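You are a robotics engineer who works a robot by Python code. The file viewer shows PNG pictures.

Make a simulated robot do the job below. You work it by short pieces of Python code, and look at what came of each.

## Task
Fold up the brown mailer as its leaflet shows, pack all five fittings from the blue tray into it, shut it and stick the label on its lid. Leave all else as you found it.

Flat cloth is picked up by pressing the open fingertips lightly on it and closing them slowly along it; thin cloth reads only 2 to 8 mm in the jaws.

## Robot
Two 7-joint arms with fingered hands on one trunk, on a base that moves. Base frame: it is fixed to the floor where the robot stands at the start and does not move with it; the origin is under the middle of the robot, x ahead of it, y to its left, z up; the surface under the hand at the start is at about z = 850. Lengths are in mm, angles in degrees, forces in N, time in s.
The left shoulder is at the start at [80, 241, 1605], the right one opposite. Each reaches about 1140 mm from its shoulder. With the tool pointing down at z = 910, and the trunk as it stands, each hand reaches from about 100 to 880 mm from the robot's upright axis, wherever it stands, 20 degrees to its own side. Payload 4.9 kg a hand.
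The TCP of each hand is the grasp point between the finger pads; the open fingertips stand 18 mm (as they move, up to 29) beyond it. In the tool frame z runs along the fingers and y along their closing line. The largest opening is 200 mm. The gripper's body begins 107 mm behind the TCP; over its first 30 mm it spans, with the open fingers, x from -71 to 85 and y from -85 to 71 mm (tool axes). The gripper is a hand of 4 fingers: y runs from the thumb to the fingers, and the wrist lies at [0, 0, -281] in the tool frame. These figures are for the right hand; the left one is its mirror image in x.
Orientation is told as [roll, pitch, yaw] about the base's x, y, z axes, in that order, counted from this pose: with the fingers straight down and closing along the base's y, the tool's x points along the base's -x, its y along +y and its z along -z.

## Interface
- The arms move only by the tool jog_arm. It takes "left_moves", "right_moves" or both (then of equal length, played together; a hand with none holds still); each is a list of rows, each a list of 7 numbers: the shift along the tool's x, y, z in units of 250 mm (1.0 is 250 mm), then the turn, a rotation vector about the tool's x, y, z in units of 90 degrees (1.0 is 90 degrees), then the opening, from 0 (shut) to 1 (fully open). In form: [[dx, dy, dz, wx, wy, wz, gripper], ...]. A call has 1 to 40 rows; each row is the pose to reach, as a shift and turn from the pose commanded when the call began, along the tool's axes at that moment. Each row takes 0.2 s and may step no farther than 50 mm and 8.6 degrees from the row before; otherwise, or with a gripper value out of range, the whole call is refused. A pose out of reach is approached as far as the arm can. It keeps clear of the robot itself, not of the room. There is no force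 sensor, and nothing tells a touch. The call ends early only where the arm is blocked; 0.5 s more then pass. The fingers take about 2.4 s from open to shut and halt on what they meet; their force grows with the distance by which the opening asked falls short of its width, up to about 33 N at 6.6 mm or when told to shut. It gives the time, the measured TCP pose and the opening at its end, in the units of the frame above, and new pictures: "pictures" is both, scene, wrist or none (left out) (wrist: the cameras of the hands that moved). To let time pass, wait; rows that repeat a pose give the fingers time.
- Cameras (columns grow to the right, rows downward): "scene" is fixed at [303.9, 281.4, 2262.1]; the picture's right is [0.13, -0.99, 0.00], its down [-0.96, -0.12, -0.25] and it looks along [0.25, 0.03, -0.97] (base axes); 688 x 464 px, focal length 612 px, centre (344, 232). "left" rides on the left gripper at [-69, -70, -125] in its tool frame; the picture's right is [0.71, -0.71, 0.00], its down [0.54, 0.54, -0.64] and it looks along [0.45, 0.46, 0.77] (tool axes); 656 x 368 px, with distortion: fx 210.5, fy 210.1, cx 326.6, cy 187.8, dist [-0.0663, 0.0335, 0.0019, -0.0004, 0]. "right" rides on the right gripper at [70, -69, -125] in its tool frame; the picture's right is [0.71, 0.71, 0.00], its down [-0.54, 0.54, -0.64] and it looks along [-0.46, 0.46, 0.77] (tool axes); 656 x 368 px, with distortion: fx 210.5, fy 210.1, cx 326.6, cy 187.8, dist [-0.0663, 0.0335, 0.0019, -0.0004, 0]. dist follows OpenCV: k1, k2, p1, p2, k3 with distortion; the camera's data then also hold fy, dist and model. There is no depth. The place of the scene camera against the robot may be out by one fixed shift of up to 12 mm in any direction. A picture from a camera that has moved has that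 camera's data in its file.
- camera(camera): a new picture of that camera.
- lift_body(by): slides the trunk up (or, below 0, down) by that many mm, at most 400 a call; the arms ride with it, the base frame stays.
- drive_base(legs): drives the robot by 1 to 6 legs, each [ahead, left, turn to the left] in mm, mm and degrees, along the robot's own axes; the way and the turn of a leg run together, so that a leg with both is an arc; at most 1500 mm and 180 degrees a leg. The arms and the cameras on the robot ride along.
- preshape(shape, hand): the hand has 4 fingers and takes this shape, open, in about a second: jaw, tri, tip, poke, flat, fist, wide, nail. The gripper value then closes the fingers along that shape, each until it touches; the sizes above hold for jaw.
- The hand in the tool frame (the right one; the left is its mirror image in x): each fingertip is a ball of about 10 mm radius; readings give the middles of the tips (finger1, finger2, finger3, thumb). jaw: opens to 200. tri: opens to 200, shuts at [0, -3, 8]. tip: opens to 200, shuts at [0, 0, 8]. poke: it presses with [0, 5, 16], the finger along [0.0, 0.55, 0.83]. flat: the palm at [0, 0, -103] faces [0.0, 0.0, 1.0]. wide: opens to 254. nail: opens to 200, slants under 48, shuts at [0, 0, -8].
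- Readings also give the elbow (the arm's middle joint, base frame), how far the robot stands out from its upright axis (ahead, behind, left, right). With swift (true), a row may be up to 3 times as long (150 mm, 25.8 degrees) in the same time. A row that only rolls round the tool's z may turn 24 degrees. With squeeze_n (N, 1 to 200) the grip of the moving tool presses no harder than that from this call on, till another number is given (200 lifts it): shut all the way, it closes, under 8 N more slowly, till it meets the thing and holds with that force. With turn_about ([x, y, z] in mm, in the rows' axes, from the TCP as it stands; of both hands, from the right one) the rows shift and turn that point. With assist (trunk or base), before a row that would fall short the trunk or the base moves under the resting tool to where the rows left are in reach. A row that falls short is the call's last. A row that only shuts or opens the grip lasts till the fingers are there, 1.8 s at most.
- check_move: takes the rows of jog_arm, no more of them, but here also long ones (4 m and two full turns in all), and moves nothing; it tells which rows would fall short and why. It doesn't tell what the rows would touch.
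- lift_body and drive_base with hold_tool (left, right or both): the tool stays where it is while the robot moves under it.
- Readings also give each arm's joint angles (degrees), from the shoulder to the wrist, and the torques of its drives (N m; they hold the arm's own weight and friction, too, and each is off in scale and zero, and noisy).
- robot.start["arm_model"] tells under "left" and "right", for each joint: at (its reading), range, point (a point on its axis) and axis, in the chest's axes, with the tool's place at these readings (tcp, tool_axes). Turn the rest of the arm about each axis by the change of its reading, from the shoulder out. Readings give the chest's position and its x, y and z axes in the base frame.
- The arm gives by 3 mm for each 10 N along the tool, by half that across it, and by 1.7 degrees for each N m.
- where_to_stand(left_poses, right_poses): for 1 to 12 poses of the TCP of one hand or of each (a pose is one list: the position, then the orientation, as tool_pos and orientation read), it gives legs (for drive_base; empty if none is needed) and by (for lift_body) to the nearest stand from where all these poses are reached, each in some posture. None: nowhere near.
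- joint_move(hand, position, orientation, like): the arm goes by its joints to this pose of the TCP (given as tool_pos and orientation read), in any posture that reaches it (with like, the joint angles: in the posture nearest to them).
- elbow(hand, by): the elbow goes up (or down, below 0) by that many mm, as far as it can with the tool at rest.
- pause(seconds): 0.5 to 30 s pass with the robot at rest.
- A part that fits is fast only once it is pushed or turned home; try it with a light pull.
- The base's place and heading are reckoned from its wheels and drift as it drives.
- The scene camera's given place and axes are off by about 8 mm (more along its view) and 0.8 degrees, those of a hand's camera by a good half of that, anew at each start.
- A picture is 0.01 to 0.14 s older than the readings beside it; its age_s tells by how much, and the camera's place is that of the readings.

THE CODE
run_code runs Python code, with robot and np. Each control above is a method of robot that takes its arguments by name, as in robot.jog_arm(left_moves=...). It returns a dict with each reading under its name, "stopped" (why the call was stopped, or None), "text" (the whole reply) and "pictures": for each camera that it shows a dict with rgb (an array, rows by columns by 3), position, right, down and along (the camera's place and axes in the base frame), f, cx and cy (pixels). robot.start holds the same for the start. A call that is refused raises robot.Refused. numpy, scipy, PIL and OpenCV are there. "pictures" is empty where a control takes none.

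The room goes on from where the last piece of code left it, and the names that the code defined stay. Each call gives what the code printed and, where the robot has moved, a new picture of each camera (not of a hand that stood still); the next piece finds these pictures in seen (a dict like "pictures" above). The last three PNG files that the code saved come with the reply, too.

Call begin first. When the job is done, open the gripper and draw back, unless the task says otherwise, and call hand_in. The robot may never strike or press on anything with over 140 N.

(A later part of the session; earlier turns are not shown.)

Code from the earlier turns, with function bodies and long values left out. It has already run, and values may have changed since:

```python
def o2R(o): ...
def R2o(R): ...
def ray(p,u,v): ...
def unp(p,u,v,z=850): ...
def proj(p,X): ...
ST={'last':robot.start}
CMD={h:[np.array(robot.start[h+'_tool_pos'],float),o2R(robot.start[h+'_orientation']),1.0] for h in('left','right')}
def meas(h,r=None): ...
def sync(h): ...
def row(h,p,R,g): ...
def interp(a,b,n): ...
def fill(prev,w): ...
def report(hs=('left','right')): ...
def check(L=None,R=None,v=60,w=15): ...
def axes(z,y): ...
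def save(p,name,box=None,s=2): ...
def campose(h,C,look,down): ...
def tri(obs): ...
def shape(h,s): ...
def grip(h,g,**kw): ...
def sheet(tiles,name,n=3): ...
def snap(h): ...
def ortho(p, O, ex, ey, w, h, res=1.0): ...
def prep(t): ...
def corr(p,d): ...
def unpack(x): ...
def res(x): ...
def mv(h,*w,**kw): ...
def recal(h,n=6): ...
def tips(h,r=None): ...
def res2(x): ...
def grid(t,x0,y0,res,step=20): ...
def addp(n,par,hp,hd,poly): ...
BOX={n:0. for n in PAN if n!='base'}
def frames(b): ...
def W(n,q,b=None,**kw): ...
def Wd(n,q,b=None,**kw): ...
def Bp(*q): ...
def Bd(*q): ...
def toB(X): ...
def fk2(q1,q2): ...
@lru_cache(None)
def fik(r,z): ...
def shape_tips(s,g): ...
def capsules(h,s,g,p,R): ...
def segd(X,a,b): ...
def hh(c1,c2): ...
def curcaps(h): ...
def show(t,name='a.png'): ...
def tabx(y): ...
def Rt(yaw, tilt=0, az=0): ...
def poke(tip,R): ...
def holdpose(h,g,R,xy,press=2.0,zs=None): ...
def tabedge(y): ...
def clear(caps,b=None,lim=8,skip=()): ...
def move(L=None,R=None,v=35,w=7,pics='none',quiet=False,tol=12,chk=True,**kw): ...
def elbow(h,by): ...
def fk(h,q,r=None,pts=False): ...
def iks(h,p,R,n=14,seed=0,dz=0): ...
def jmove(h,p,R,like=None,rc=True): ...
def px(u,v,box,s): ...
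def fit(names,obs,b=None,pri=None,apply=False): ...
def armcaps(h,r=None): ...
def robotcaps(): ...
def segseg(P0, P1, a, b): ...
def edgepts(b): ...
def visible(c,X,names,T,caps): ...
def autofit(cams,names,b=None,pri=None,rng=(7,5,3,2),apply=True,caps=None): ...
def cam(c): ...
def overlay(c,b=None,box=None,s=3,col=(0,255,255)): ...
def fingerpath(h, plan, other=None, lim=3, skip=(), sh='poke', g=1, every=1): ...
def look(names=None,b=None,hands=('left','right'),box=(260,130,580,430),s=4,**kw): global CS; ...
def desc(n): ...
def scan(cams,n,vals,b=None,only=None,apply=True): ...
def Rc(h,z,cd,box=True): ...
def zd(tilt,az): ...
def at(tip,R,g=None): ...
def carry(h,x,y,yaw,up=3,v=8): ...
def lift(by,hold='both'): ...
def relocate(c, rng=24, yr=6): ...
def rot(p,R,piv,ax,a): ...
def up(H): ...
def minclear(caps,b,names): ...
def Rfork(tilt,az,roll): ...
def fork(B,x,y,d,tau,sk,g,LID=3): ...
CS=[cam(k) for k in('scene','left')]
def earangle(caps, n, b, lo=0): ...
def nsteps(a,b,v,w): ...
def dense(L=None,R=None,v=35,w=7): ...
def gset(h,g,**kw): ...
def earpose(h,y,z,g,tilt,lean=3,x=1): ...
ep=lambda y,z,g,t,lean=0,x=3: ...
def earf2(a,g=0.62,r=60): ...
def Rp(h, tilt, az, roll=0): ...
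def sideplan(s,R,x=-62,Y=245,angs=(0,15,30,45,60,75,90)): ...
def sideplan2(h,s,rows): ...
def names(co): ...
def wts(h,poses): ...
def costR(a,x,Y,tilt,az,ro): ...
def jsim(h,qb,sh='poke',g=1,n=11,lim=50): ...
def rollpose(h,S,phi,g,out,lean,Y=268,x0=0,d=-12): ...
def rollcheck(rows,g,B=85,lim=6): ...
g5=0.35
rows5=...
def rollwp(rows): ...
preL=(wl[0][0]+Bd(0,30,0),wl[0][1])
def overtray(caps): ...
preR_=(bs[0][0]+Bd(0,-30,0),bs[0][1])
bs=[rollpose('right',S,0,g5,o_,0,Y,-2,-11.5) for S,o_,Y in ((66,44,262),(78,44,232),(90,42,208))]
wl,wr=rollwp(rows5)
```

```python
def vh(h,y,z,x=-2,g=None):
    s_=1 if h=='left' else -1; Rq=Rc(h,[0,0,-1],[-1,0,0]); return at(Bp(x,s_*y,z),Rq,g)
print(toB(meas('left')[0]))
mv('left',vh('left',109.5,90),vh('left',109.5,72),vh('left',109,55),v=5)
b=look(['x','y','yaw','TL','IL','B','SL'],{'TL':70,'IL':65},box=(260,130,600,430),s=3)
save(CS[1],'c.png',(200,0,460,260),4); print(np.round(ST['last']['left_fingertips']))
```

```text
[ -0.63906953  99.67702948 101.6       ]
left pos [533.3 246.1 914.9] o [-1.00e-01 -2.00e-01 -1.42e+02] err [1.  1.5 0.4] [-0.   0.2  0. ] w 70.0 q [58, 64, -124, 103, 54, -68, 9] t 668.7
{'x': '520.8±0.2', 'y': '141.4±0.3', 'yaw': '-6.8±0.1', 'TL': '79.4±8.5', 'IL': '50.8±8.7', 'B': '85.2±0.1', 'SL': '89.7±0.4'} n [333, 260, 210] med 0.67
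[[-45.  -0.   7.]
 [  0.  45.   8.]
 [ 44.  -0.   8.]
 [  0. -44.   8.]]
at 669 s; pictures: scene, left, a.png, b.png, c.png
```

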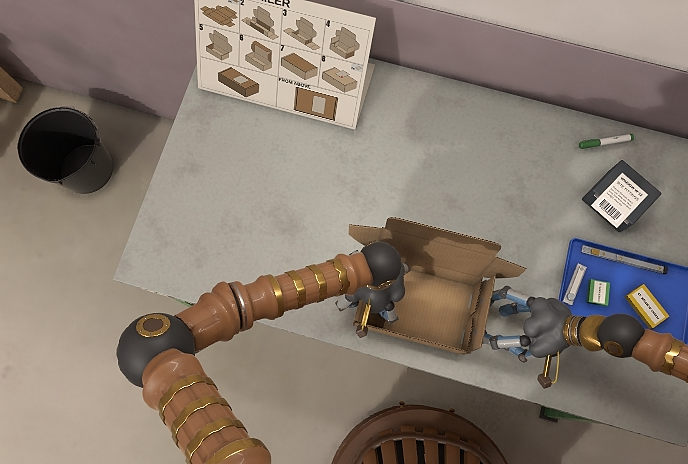

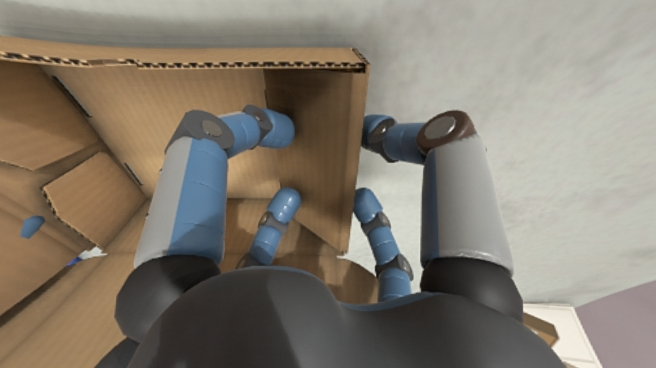

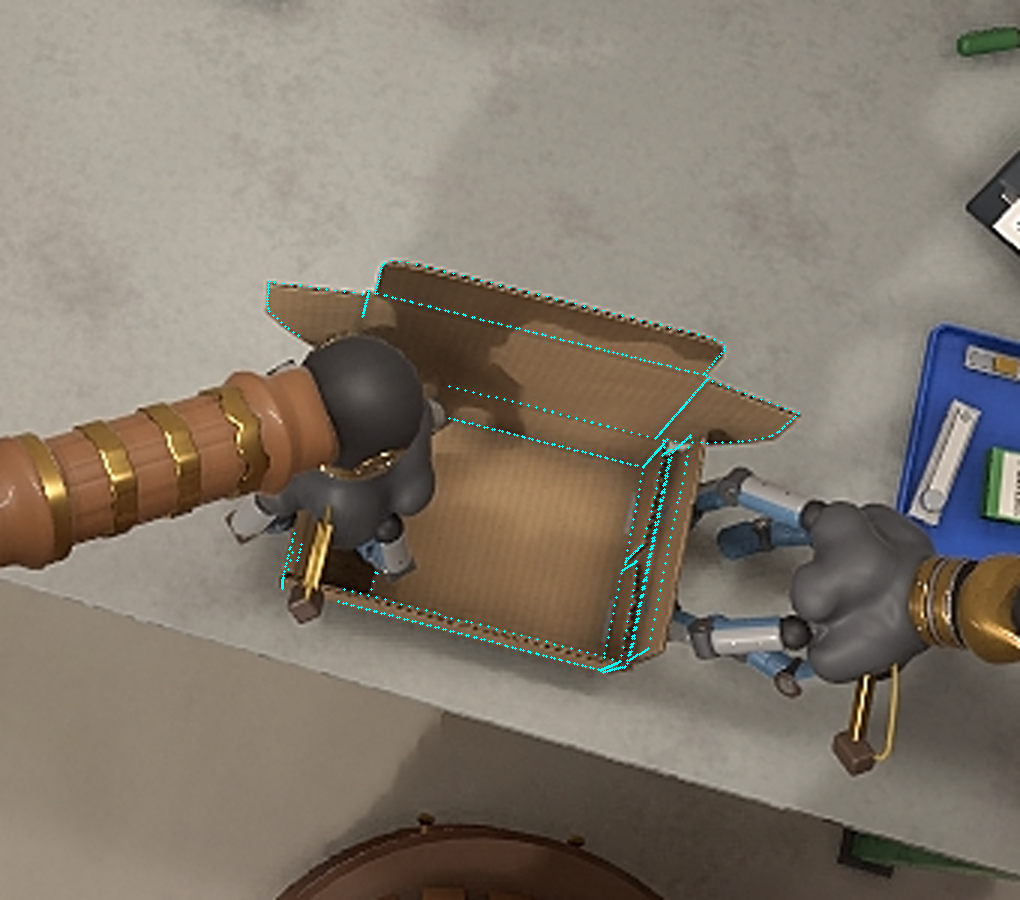

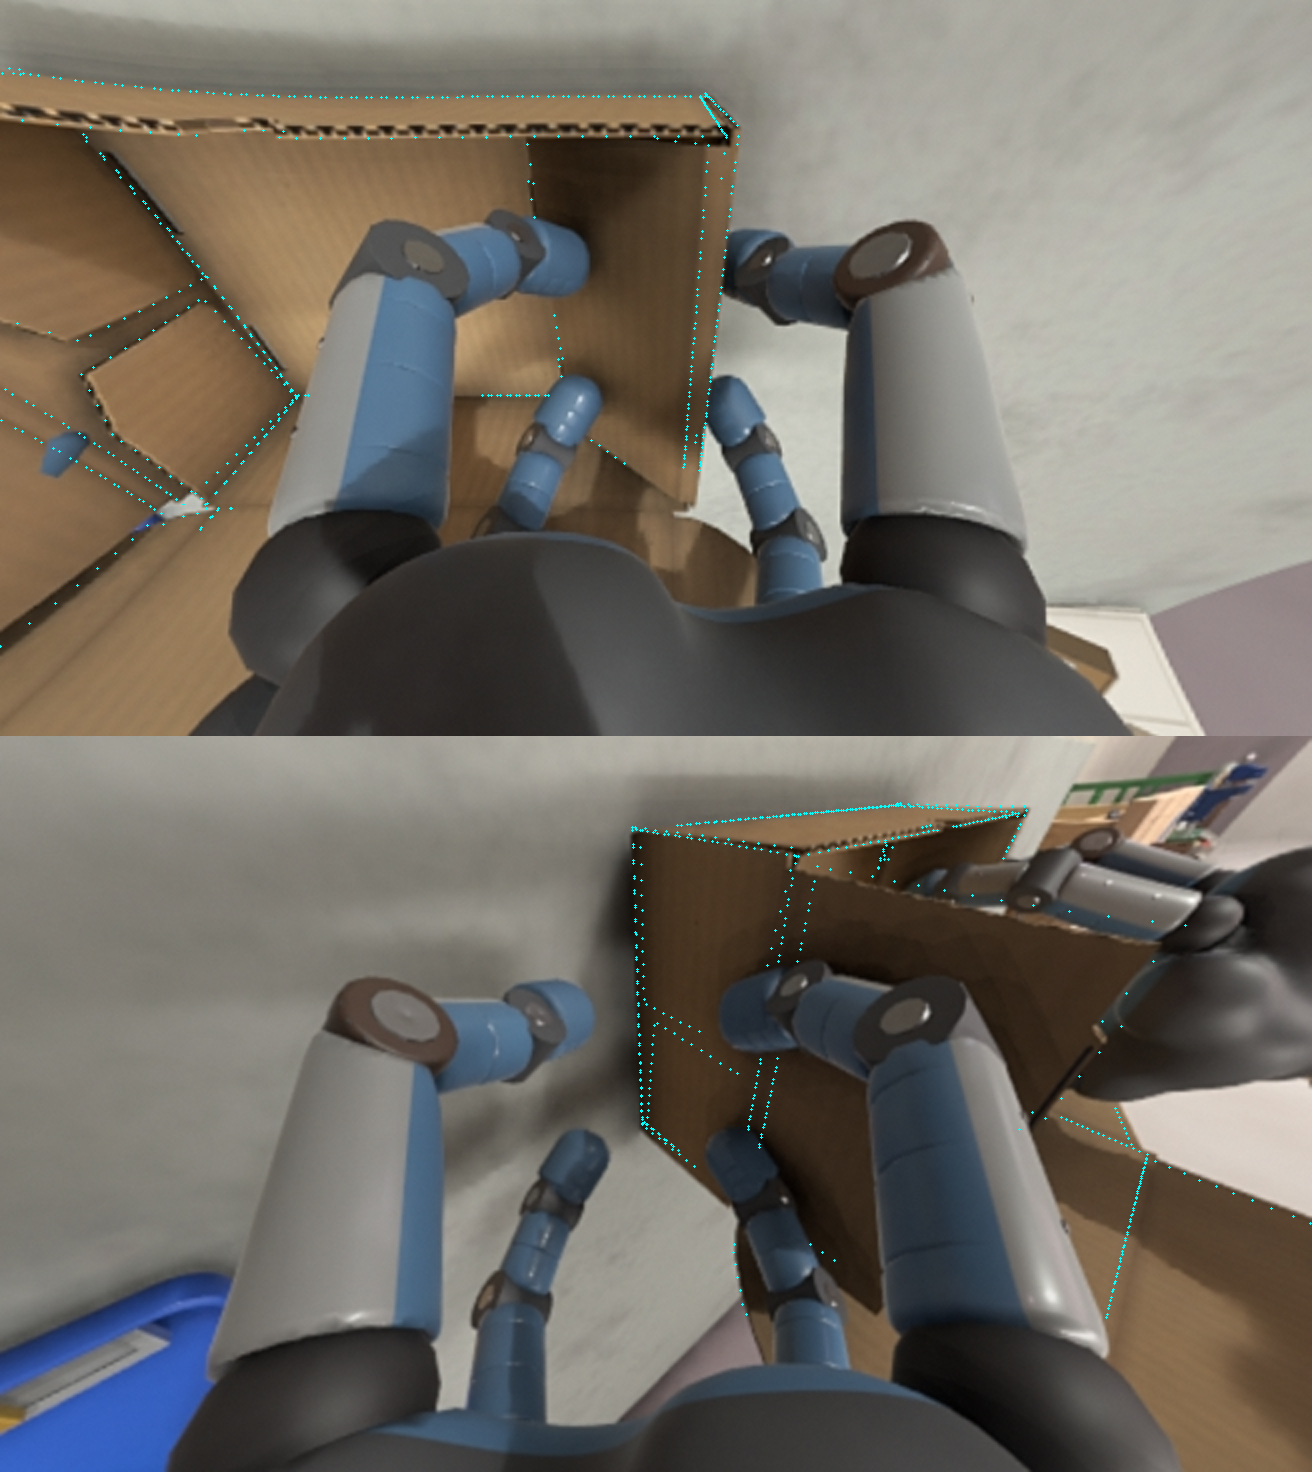

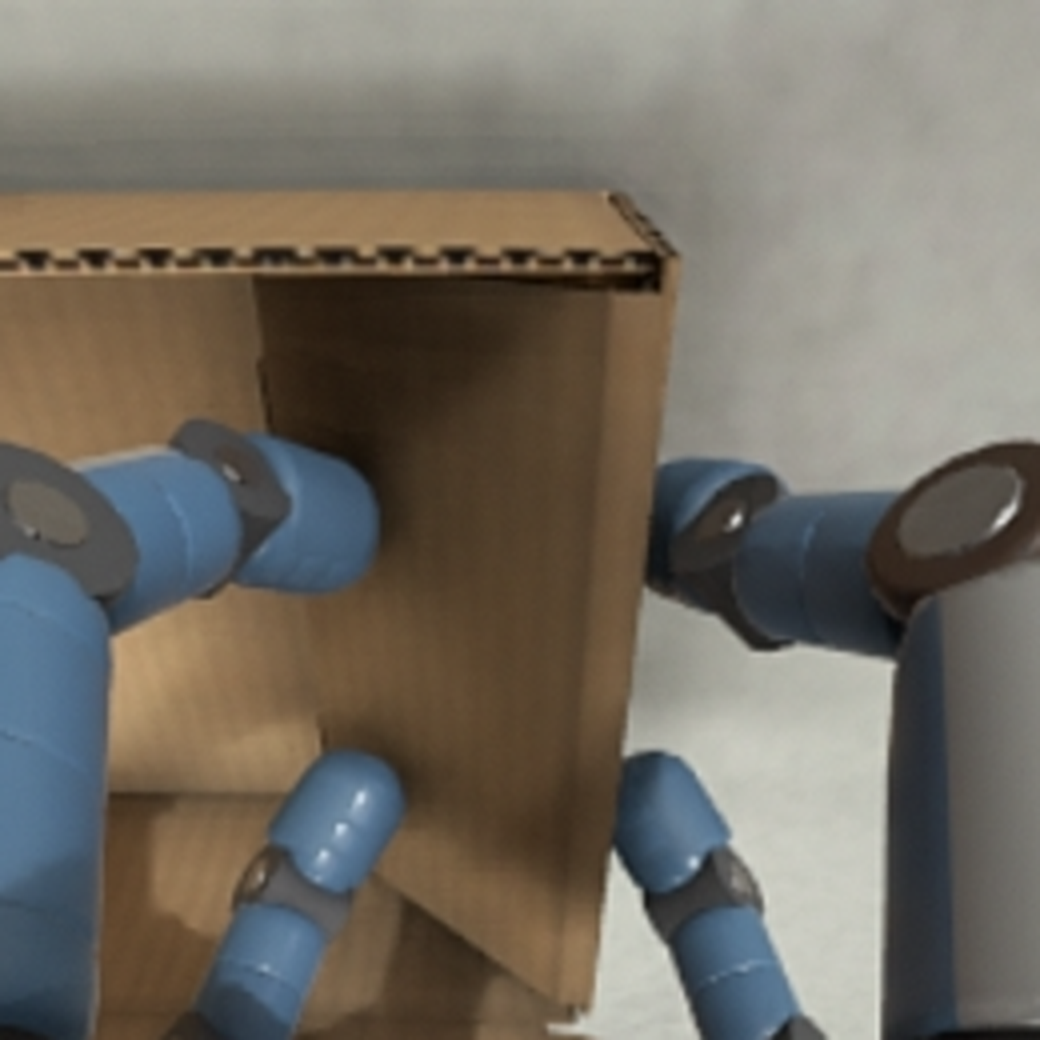

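```python
p_=CMD['left'][0].copy()
mv('left',(p_+[0,0,-23],),v=5)
mv('right',(CMD['right'][0]+Bd(0,-14,6),),v=8)
p_=CMD['left'][0].copy()
mv('left',(p_+Bd(0,6,0),None,0.25),(p_+Bd(0,12,0),None,0.15),(p_+Bd(0,18,0),None,0.05),(None,None,0),(None,None,0),v=8,squeeze_n=20)
print(np.round(ST['last']['left_fingertips']))
b=look(['x','y','yaw','B','SL','SR'],{'TL':90,'IL':88,'SR':75},box=(260,130,600,430),s=3)
save(CS[1],'c.png',(200,0,460,260),4)
```

```text
left pos [533.  245.8 891.8] o [   0.    -0.2 -142. ] err [0.7 1.2 0.3] [-0.1  0.2  0. ] w 69.3 q [57, 62, -124, 100, 53, -66, 8] t 670.2
right pos [496.5 -47.  922.5] o [ 32.6  28.  -43.6] err [-0.2 -0.  -1.2] [-0.1 -0.2  0. ] w 69.1 q [59, 60, -132, 103, 74, -25, 7] t 671.1
left pos [533.4 260.8 892.1] o [   0.3   -0.3 -142.1] err [-1.  -1.7  0.6] [-0.4  0.1 -0.1] w 54.3 q [59, 63, -125, 100, 54, -64, 6] t 673.5
[[-22.   3.   3.]
 [ -2.  22.   1.]
 [ 26.  -2.   4.]
 [ -0. -29.   3.]]
{'x': '516.9±0.2', 'y': '146.0±0.4', 'yaw': '-6.8±0.1', 'B': '85.8±0.1', 'SL': '94.0±0.5', 'SR': '74.4±0.3'} n [347, 179, 197] med 0.64
at 674 s; pictures: scene, right, left, a.png, b.png, c.png
```

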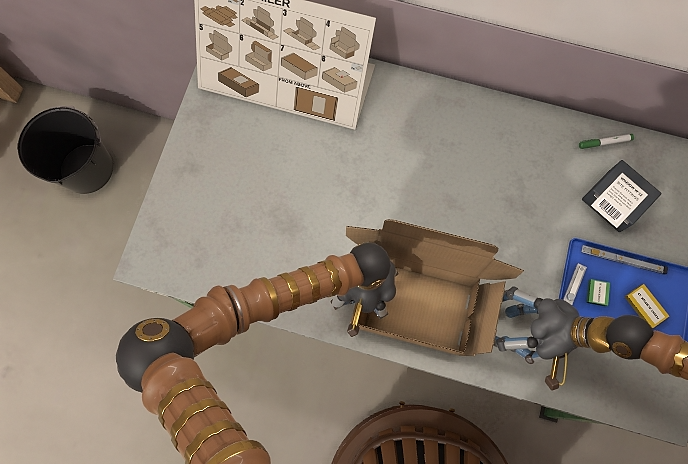

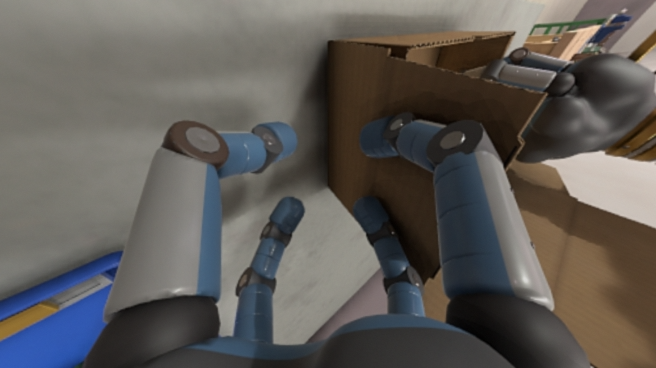

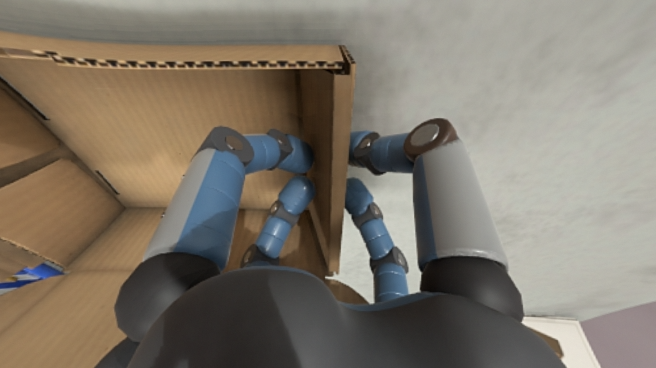

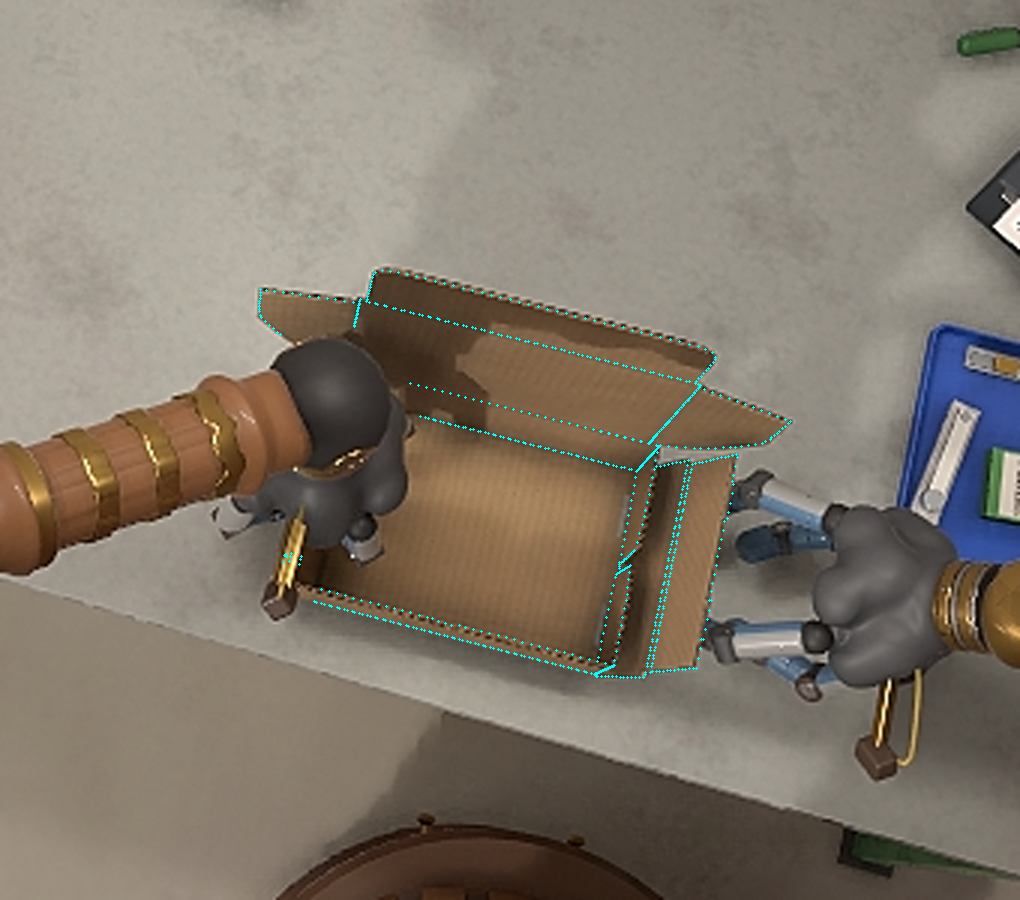

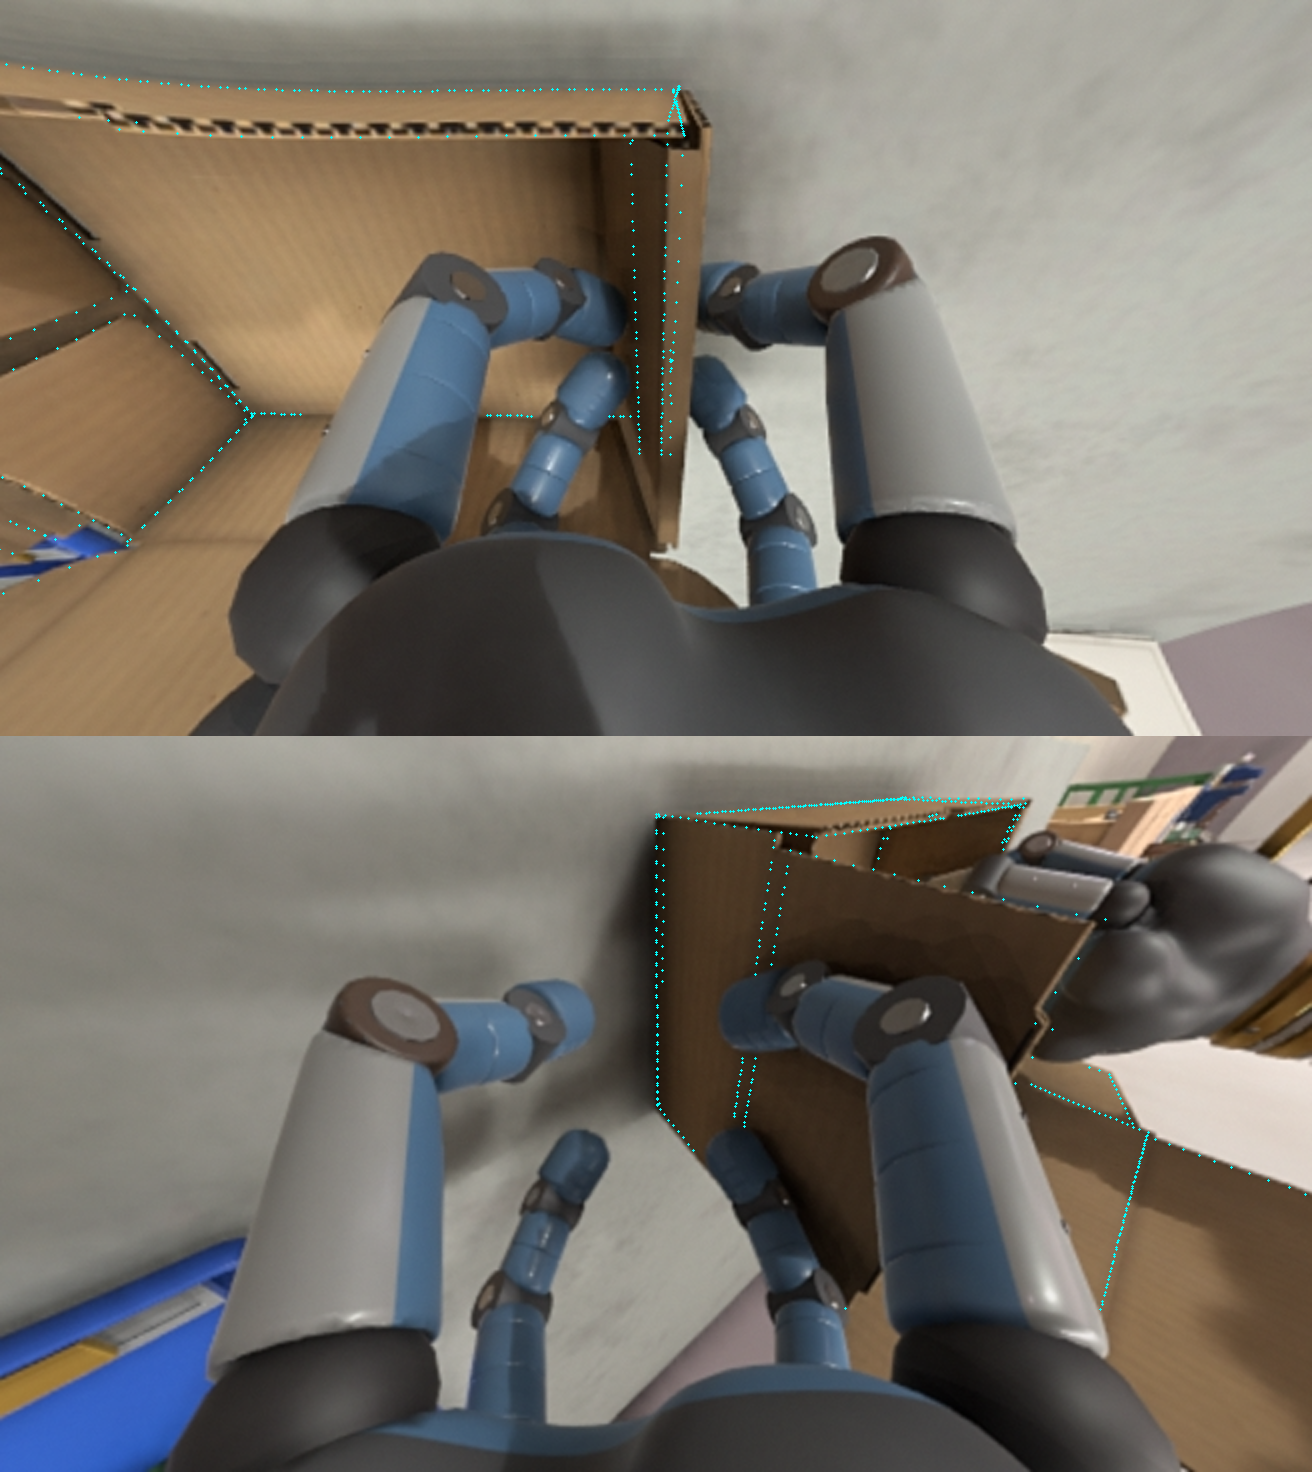

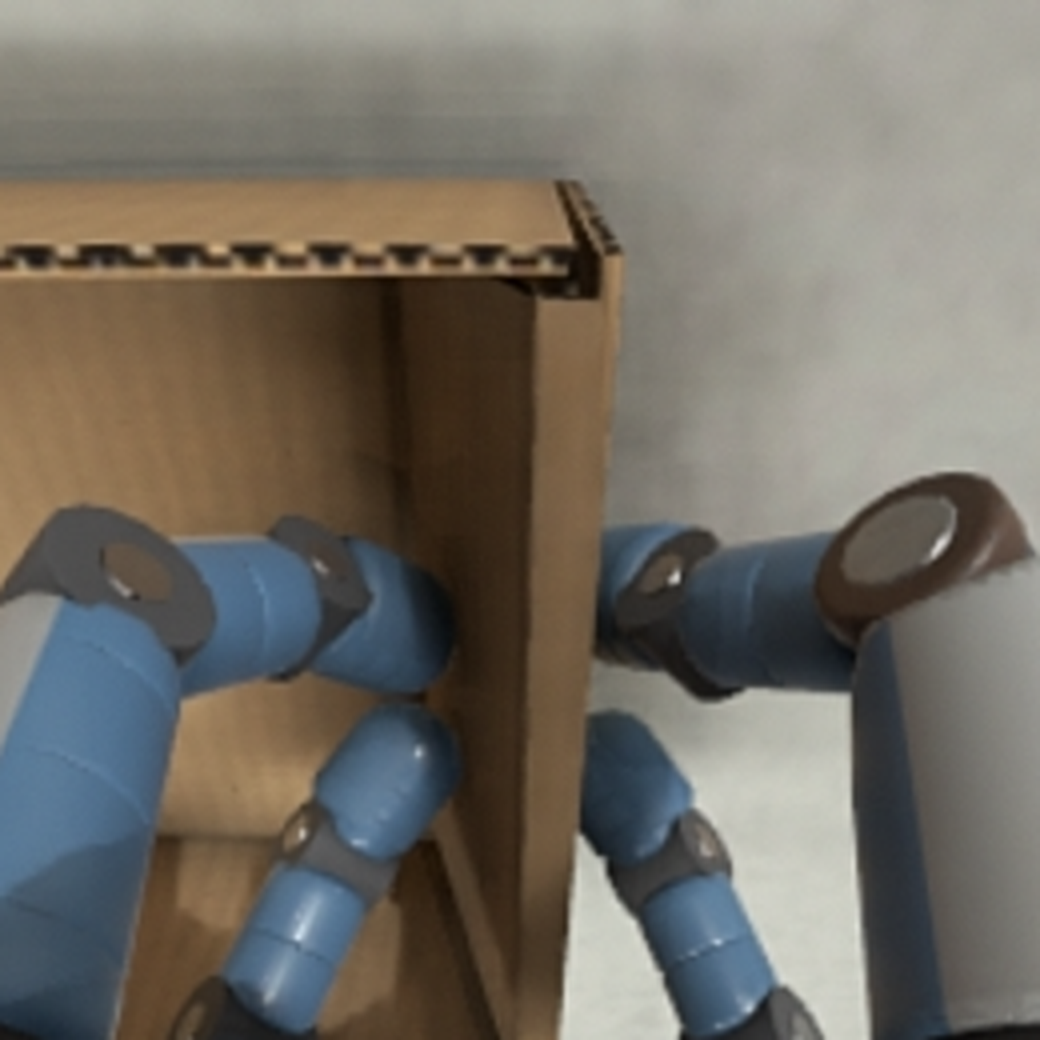

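```python
def wallgap(h):
    T_=np.array(ST['last'][h+'_fingertips']); p_,R_=meas(h)[:2]; Q=np.array([toB(p_+R_@t) for t in T_]); Q=Q[np.argsort(abs(Q[:,1]))]
    print(Q.round(1).tolist(),'thick',round(abs(Q[2:,1]).mean()-abs(Q[:2,1]).mean()-20,1))
wallgap('left')
gset('left',0,squeeze_n=200); wallgap('left')
ST['last']=robot.pause(seconds=1.5); wallgap('left')
c=cam('left'); save(c,'c.png',(200,0,460,260),4)
```

```text
[[16.7, 98.4, 39.5], [-10.6, 98.4, 38.1], [20.2, 135.9, 37.0], [-17.8, 136.5, 37.6]] thick 17.8
left tips [[-14, 3, -1], [-2, 14, -2], [13, -5, -2], [0, -17, -1]]
[[-5.0, 104.0, 41.3], [11.0, 104.9, 42.7], [-9.2, 128.0, 41.1], [9.1, 128.8, 42.1]] thick 4.0
[[12.5, 106.2, 42.6], [-4.2, 106.7, 41.6], [-7.1, 130.0, 40.0], [10.5, 130.1, 42.0]] thick 3.6
at 677 s; pictures: scene, left, c.png
```

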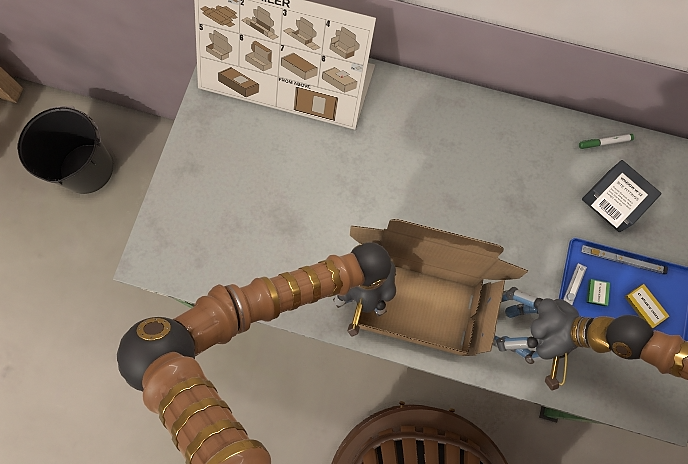

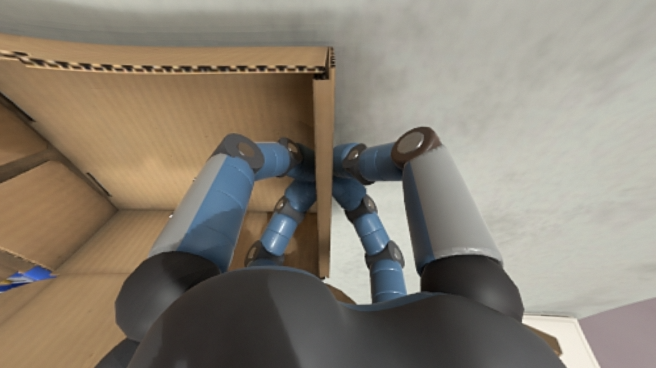

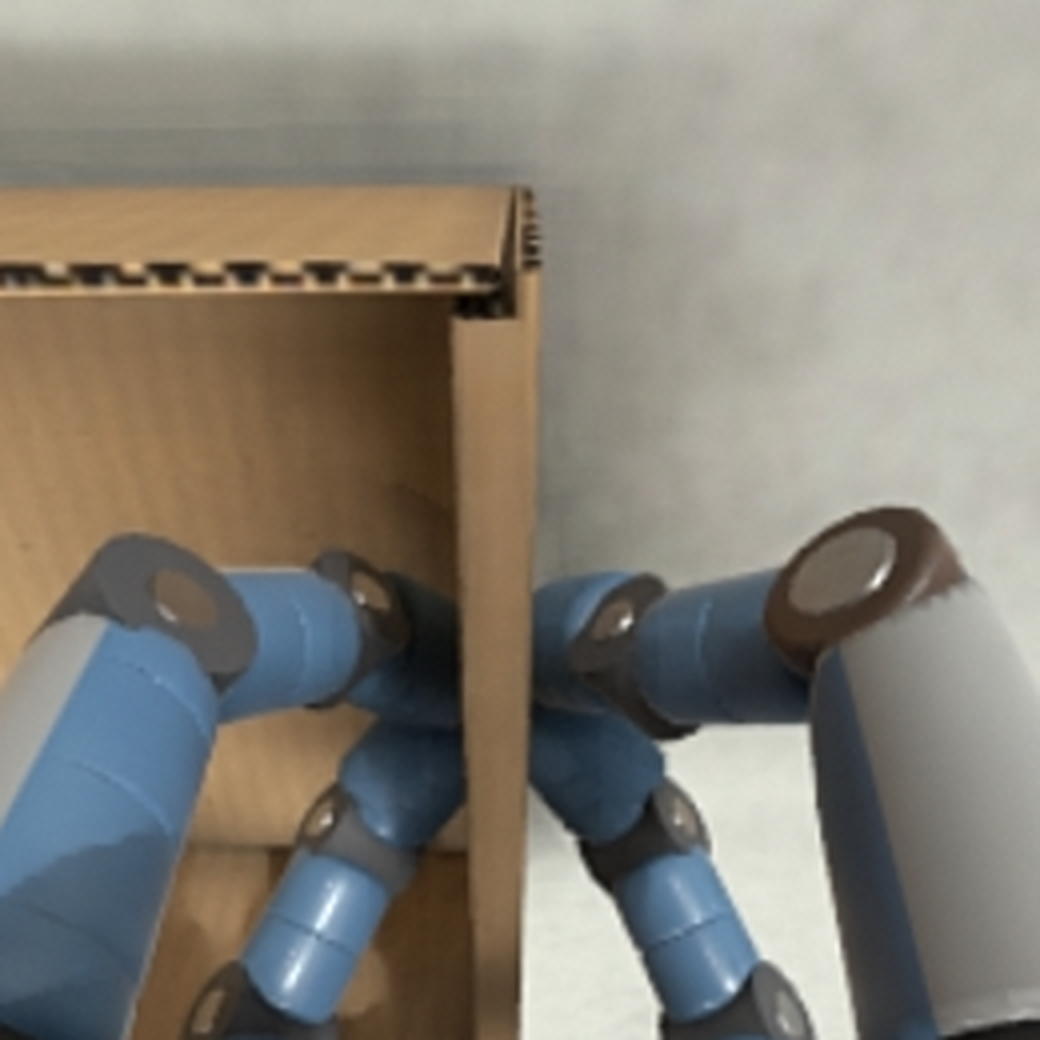

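```python
mv('left',(CMD['left'][0]+[0,0,-5],),v=3); robot.pause(seconds=3)
gset('left',0.3); gset('left',0.3)
mv('left',(CMD['left'][0]+Bd(0,-8,66),),(CMD['left'][0]+Bd(0,-60,75),),v=12)
b=look(['x','y','yaw','B','SL','SR','IL','F'],{'TL':90,'IL':89,'SL':90,'y':141},box=(260,130,600,430),s=3)
save(CS[1],'c.png',(280,0,600,260),4)
```

```text
left pos [536.6 263.1 887. ] o [ 1.000e-01 -1.000e-01 -1.419e+02] err [2.2 0.6 0.5] [-0.1  0.   0.1] w 43.3 q [58, 63, -125, 100, 54, -64, 6] t 677.9
left tips [[-38, 1, 8], [0, 39, 8], [39, 0, 8], [0, -40, 8]]
left tips [[-38, 1, 8], [0, 40, 8], [39, 0, 8], [0, -40, 8]]
left pos [526.7 200.6 960.9] o [ 1.000e-01 -1.000e-01 -1.422e+02] err [-0.7 -2.3 -0.6] [-0.1  0.  -0.2] w 60.8 q [55, 65, -120, 109, 55, -73, 14] t 685.7
{'x': '517.1±0.2', 'y': '140.4±0.4', 'yaw': '-6.8±0.1', 'B': '85.4±0.2', 'SL': '88.5±0.4', 'SR': '77.1±0.3', 'IL': '90.2±0.7', 'F': '91.6±0.2'} n [357, 280, 183] med 0.63
at 686 s; pictures: scene, left, a.png, b.png, c.png
```

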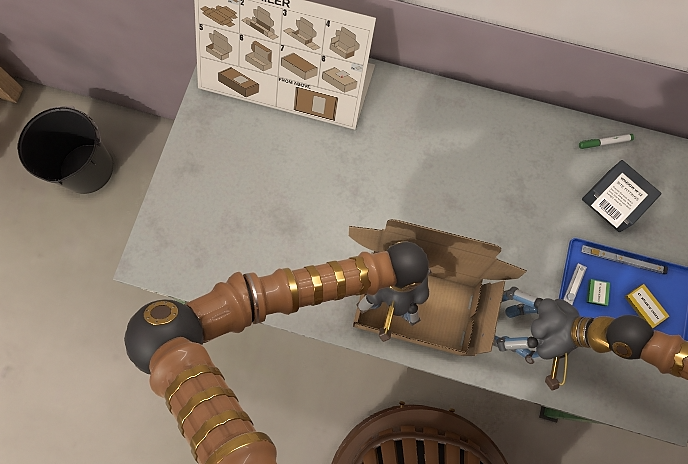

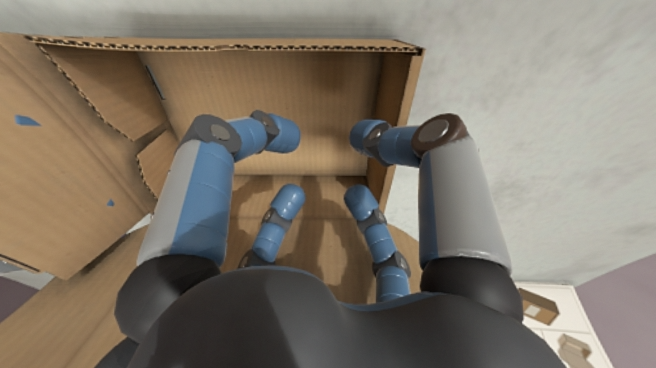

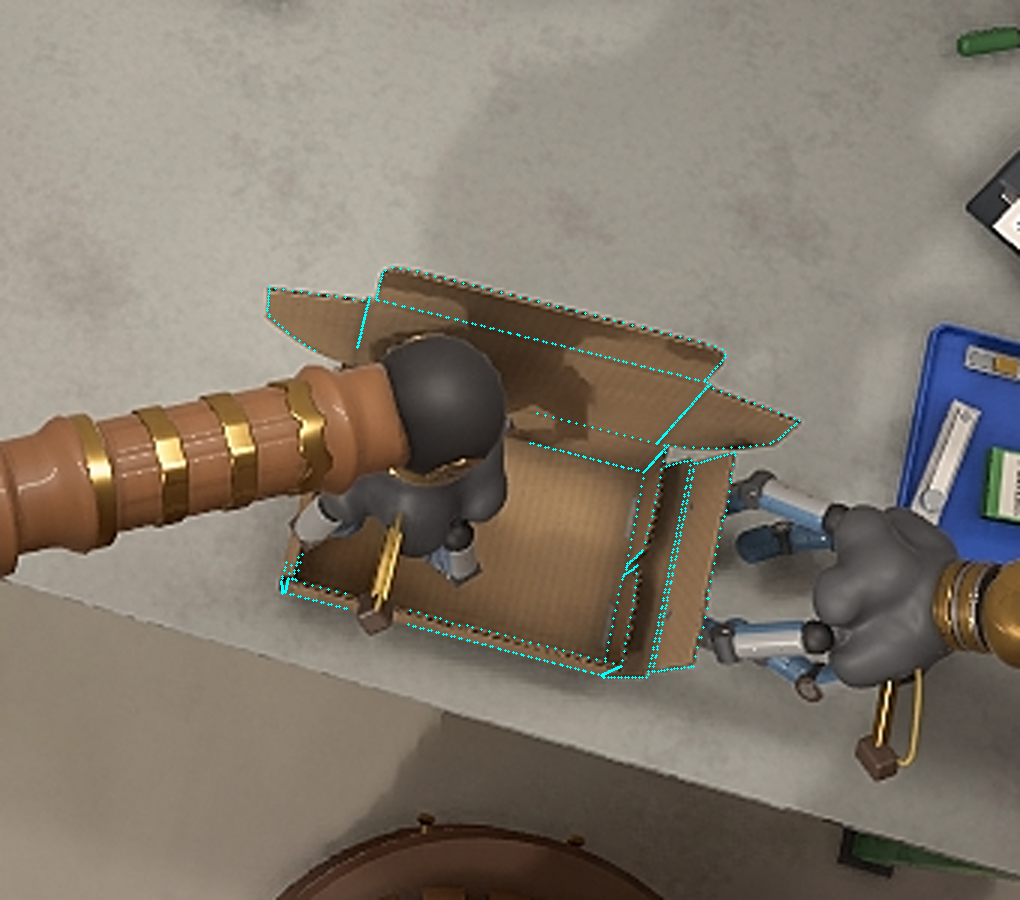

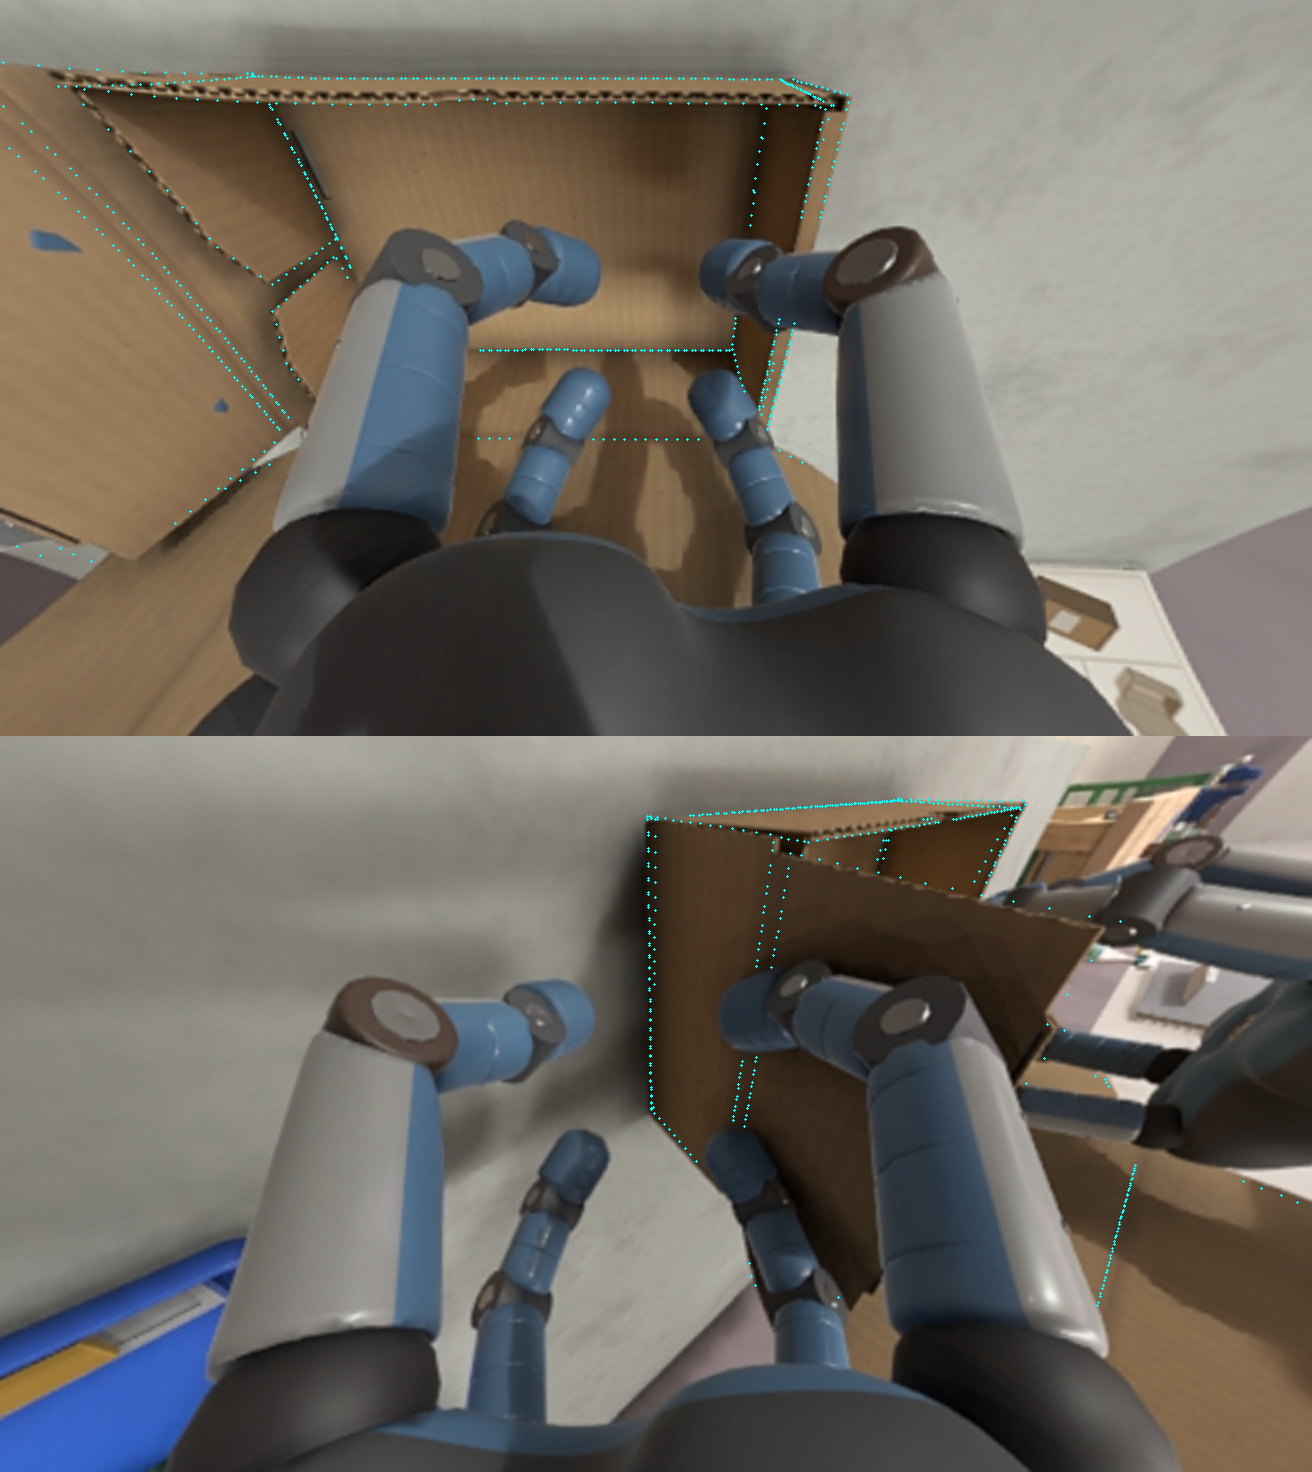

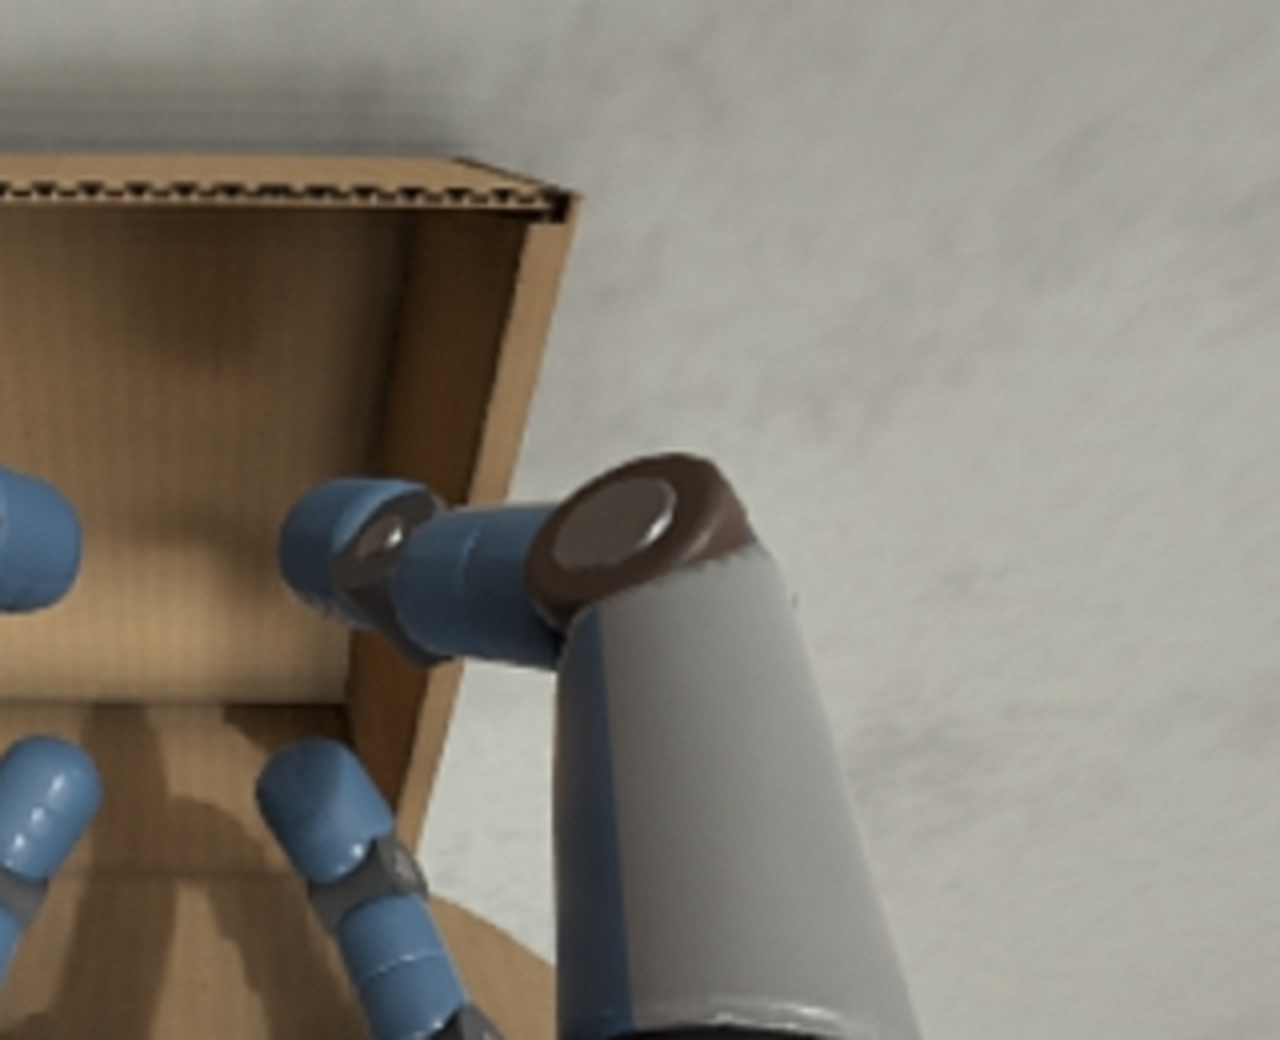

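```python
BOX.update(TL=90,IL=90,TR=1,IR=1)
pb,Rb_,_=rollpose('left',88.5,0,g5,40,0,200,-2,-11.5)
print(toB(pb),clear(capsules('left','jaw',g5,pb,Rb_),BOX,5),min(min(a[2],e[2])-r for n,a,e,r in capsules('left','jaw',g5,pb,Rb_)))
mv('left',(CMD['left'][0]+Bd(-10,120,10),None,g5),(pb+Bd(0,40,30),Rb_),(pb+Bd(0,12,0),),v=22); gset('left',g5)
wl,wr=rollwp(rows5)
mv('right',(CMD['right'][0]+Bd(0,-25,5),),(wr[0][0]+Bd(0,-22,-10),wr[0][1]),(wr[0][0]+Bd(0,-14,0),),v=14)
b=look(['x','y','yaw','SR'],{'SR':68},box=(260,130,600,430),s=3)
```

```text
[ -2.         169.43775073  58.84875753] {'f1tip/eFL': 4.5, 'f2tip/eBL': 4.4, 'f1tip/SL': 0.5, 'f2tip/SL': 0.5, 'f1tip/TL': 0.5, 'f2tip/TL': 0.5} 873.7670254896789
left pos [536.6 321.  910.7] o [  30.6  -27.2 -149.4] err [-0.1  0.2  0.4] [-0.   0.2 -0. ] w 70.8 q [76, 56, -115, 79, 102, -63, -54] t 688.8
left tips [[-45, 0, 8], [0, 45, 9], [45, 0, 7], [0, -44, 8]]
right pos [487.  -97.6 967.1] o [ 30.7  26.9 -44.2] err [0.6 1.  0.1] [-0.1 -0.1  0.1] w 68.9 q [64, 67, -133, 110, 75, -27, 8] t 691.6
{'x': '517.8±0.2', 'y': '144.2±0.3', 'yaw': '-7.1±0.1', 'SR': '66.3±0.2'} n [494, 318, 249] med 0.72
at 692 s; pictures: scene, right, left, a.png, b.png
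```

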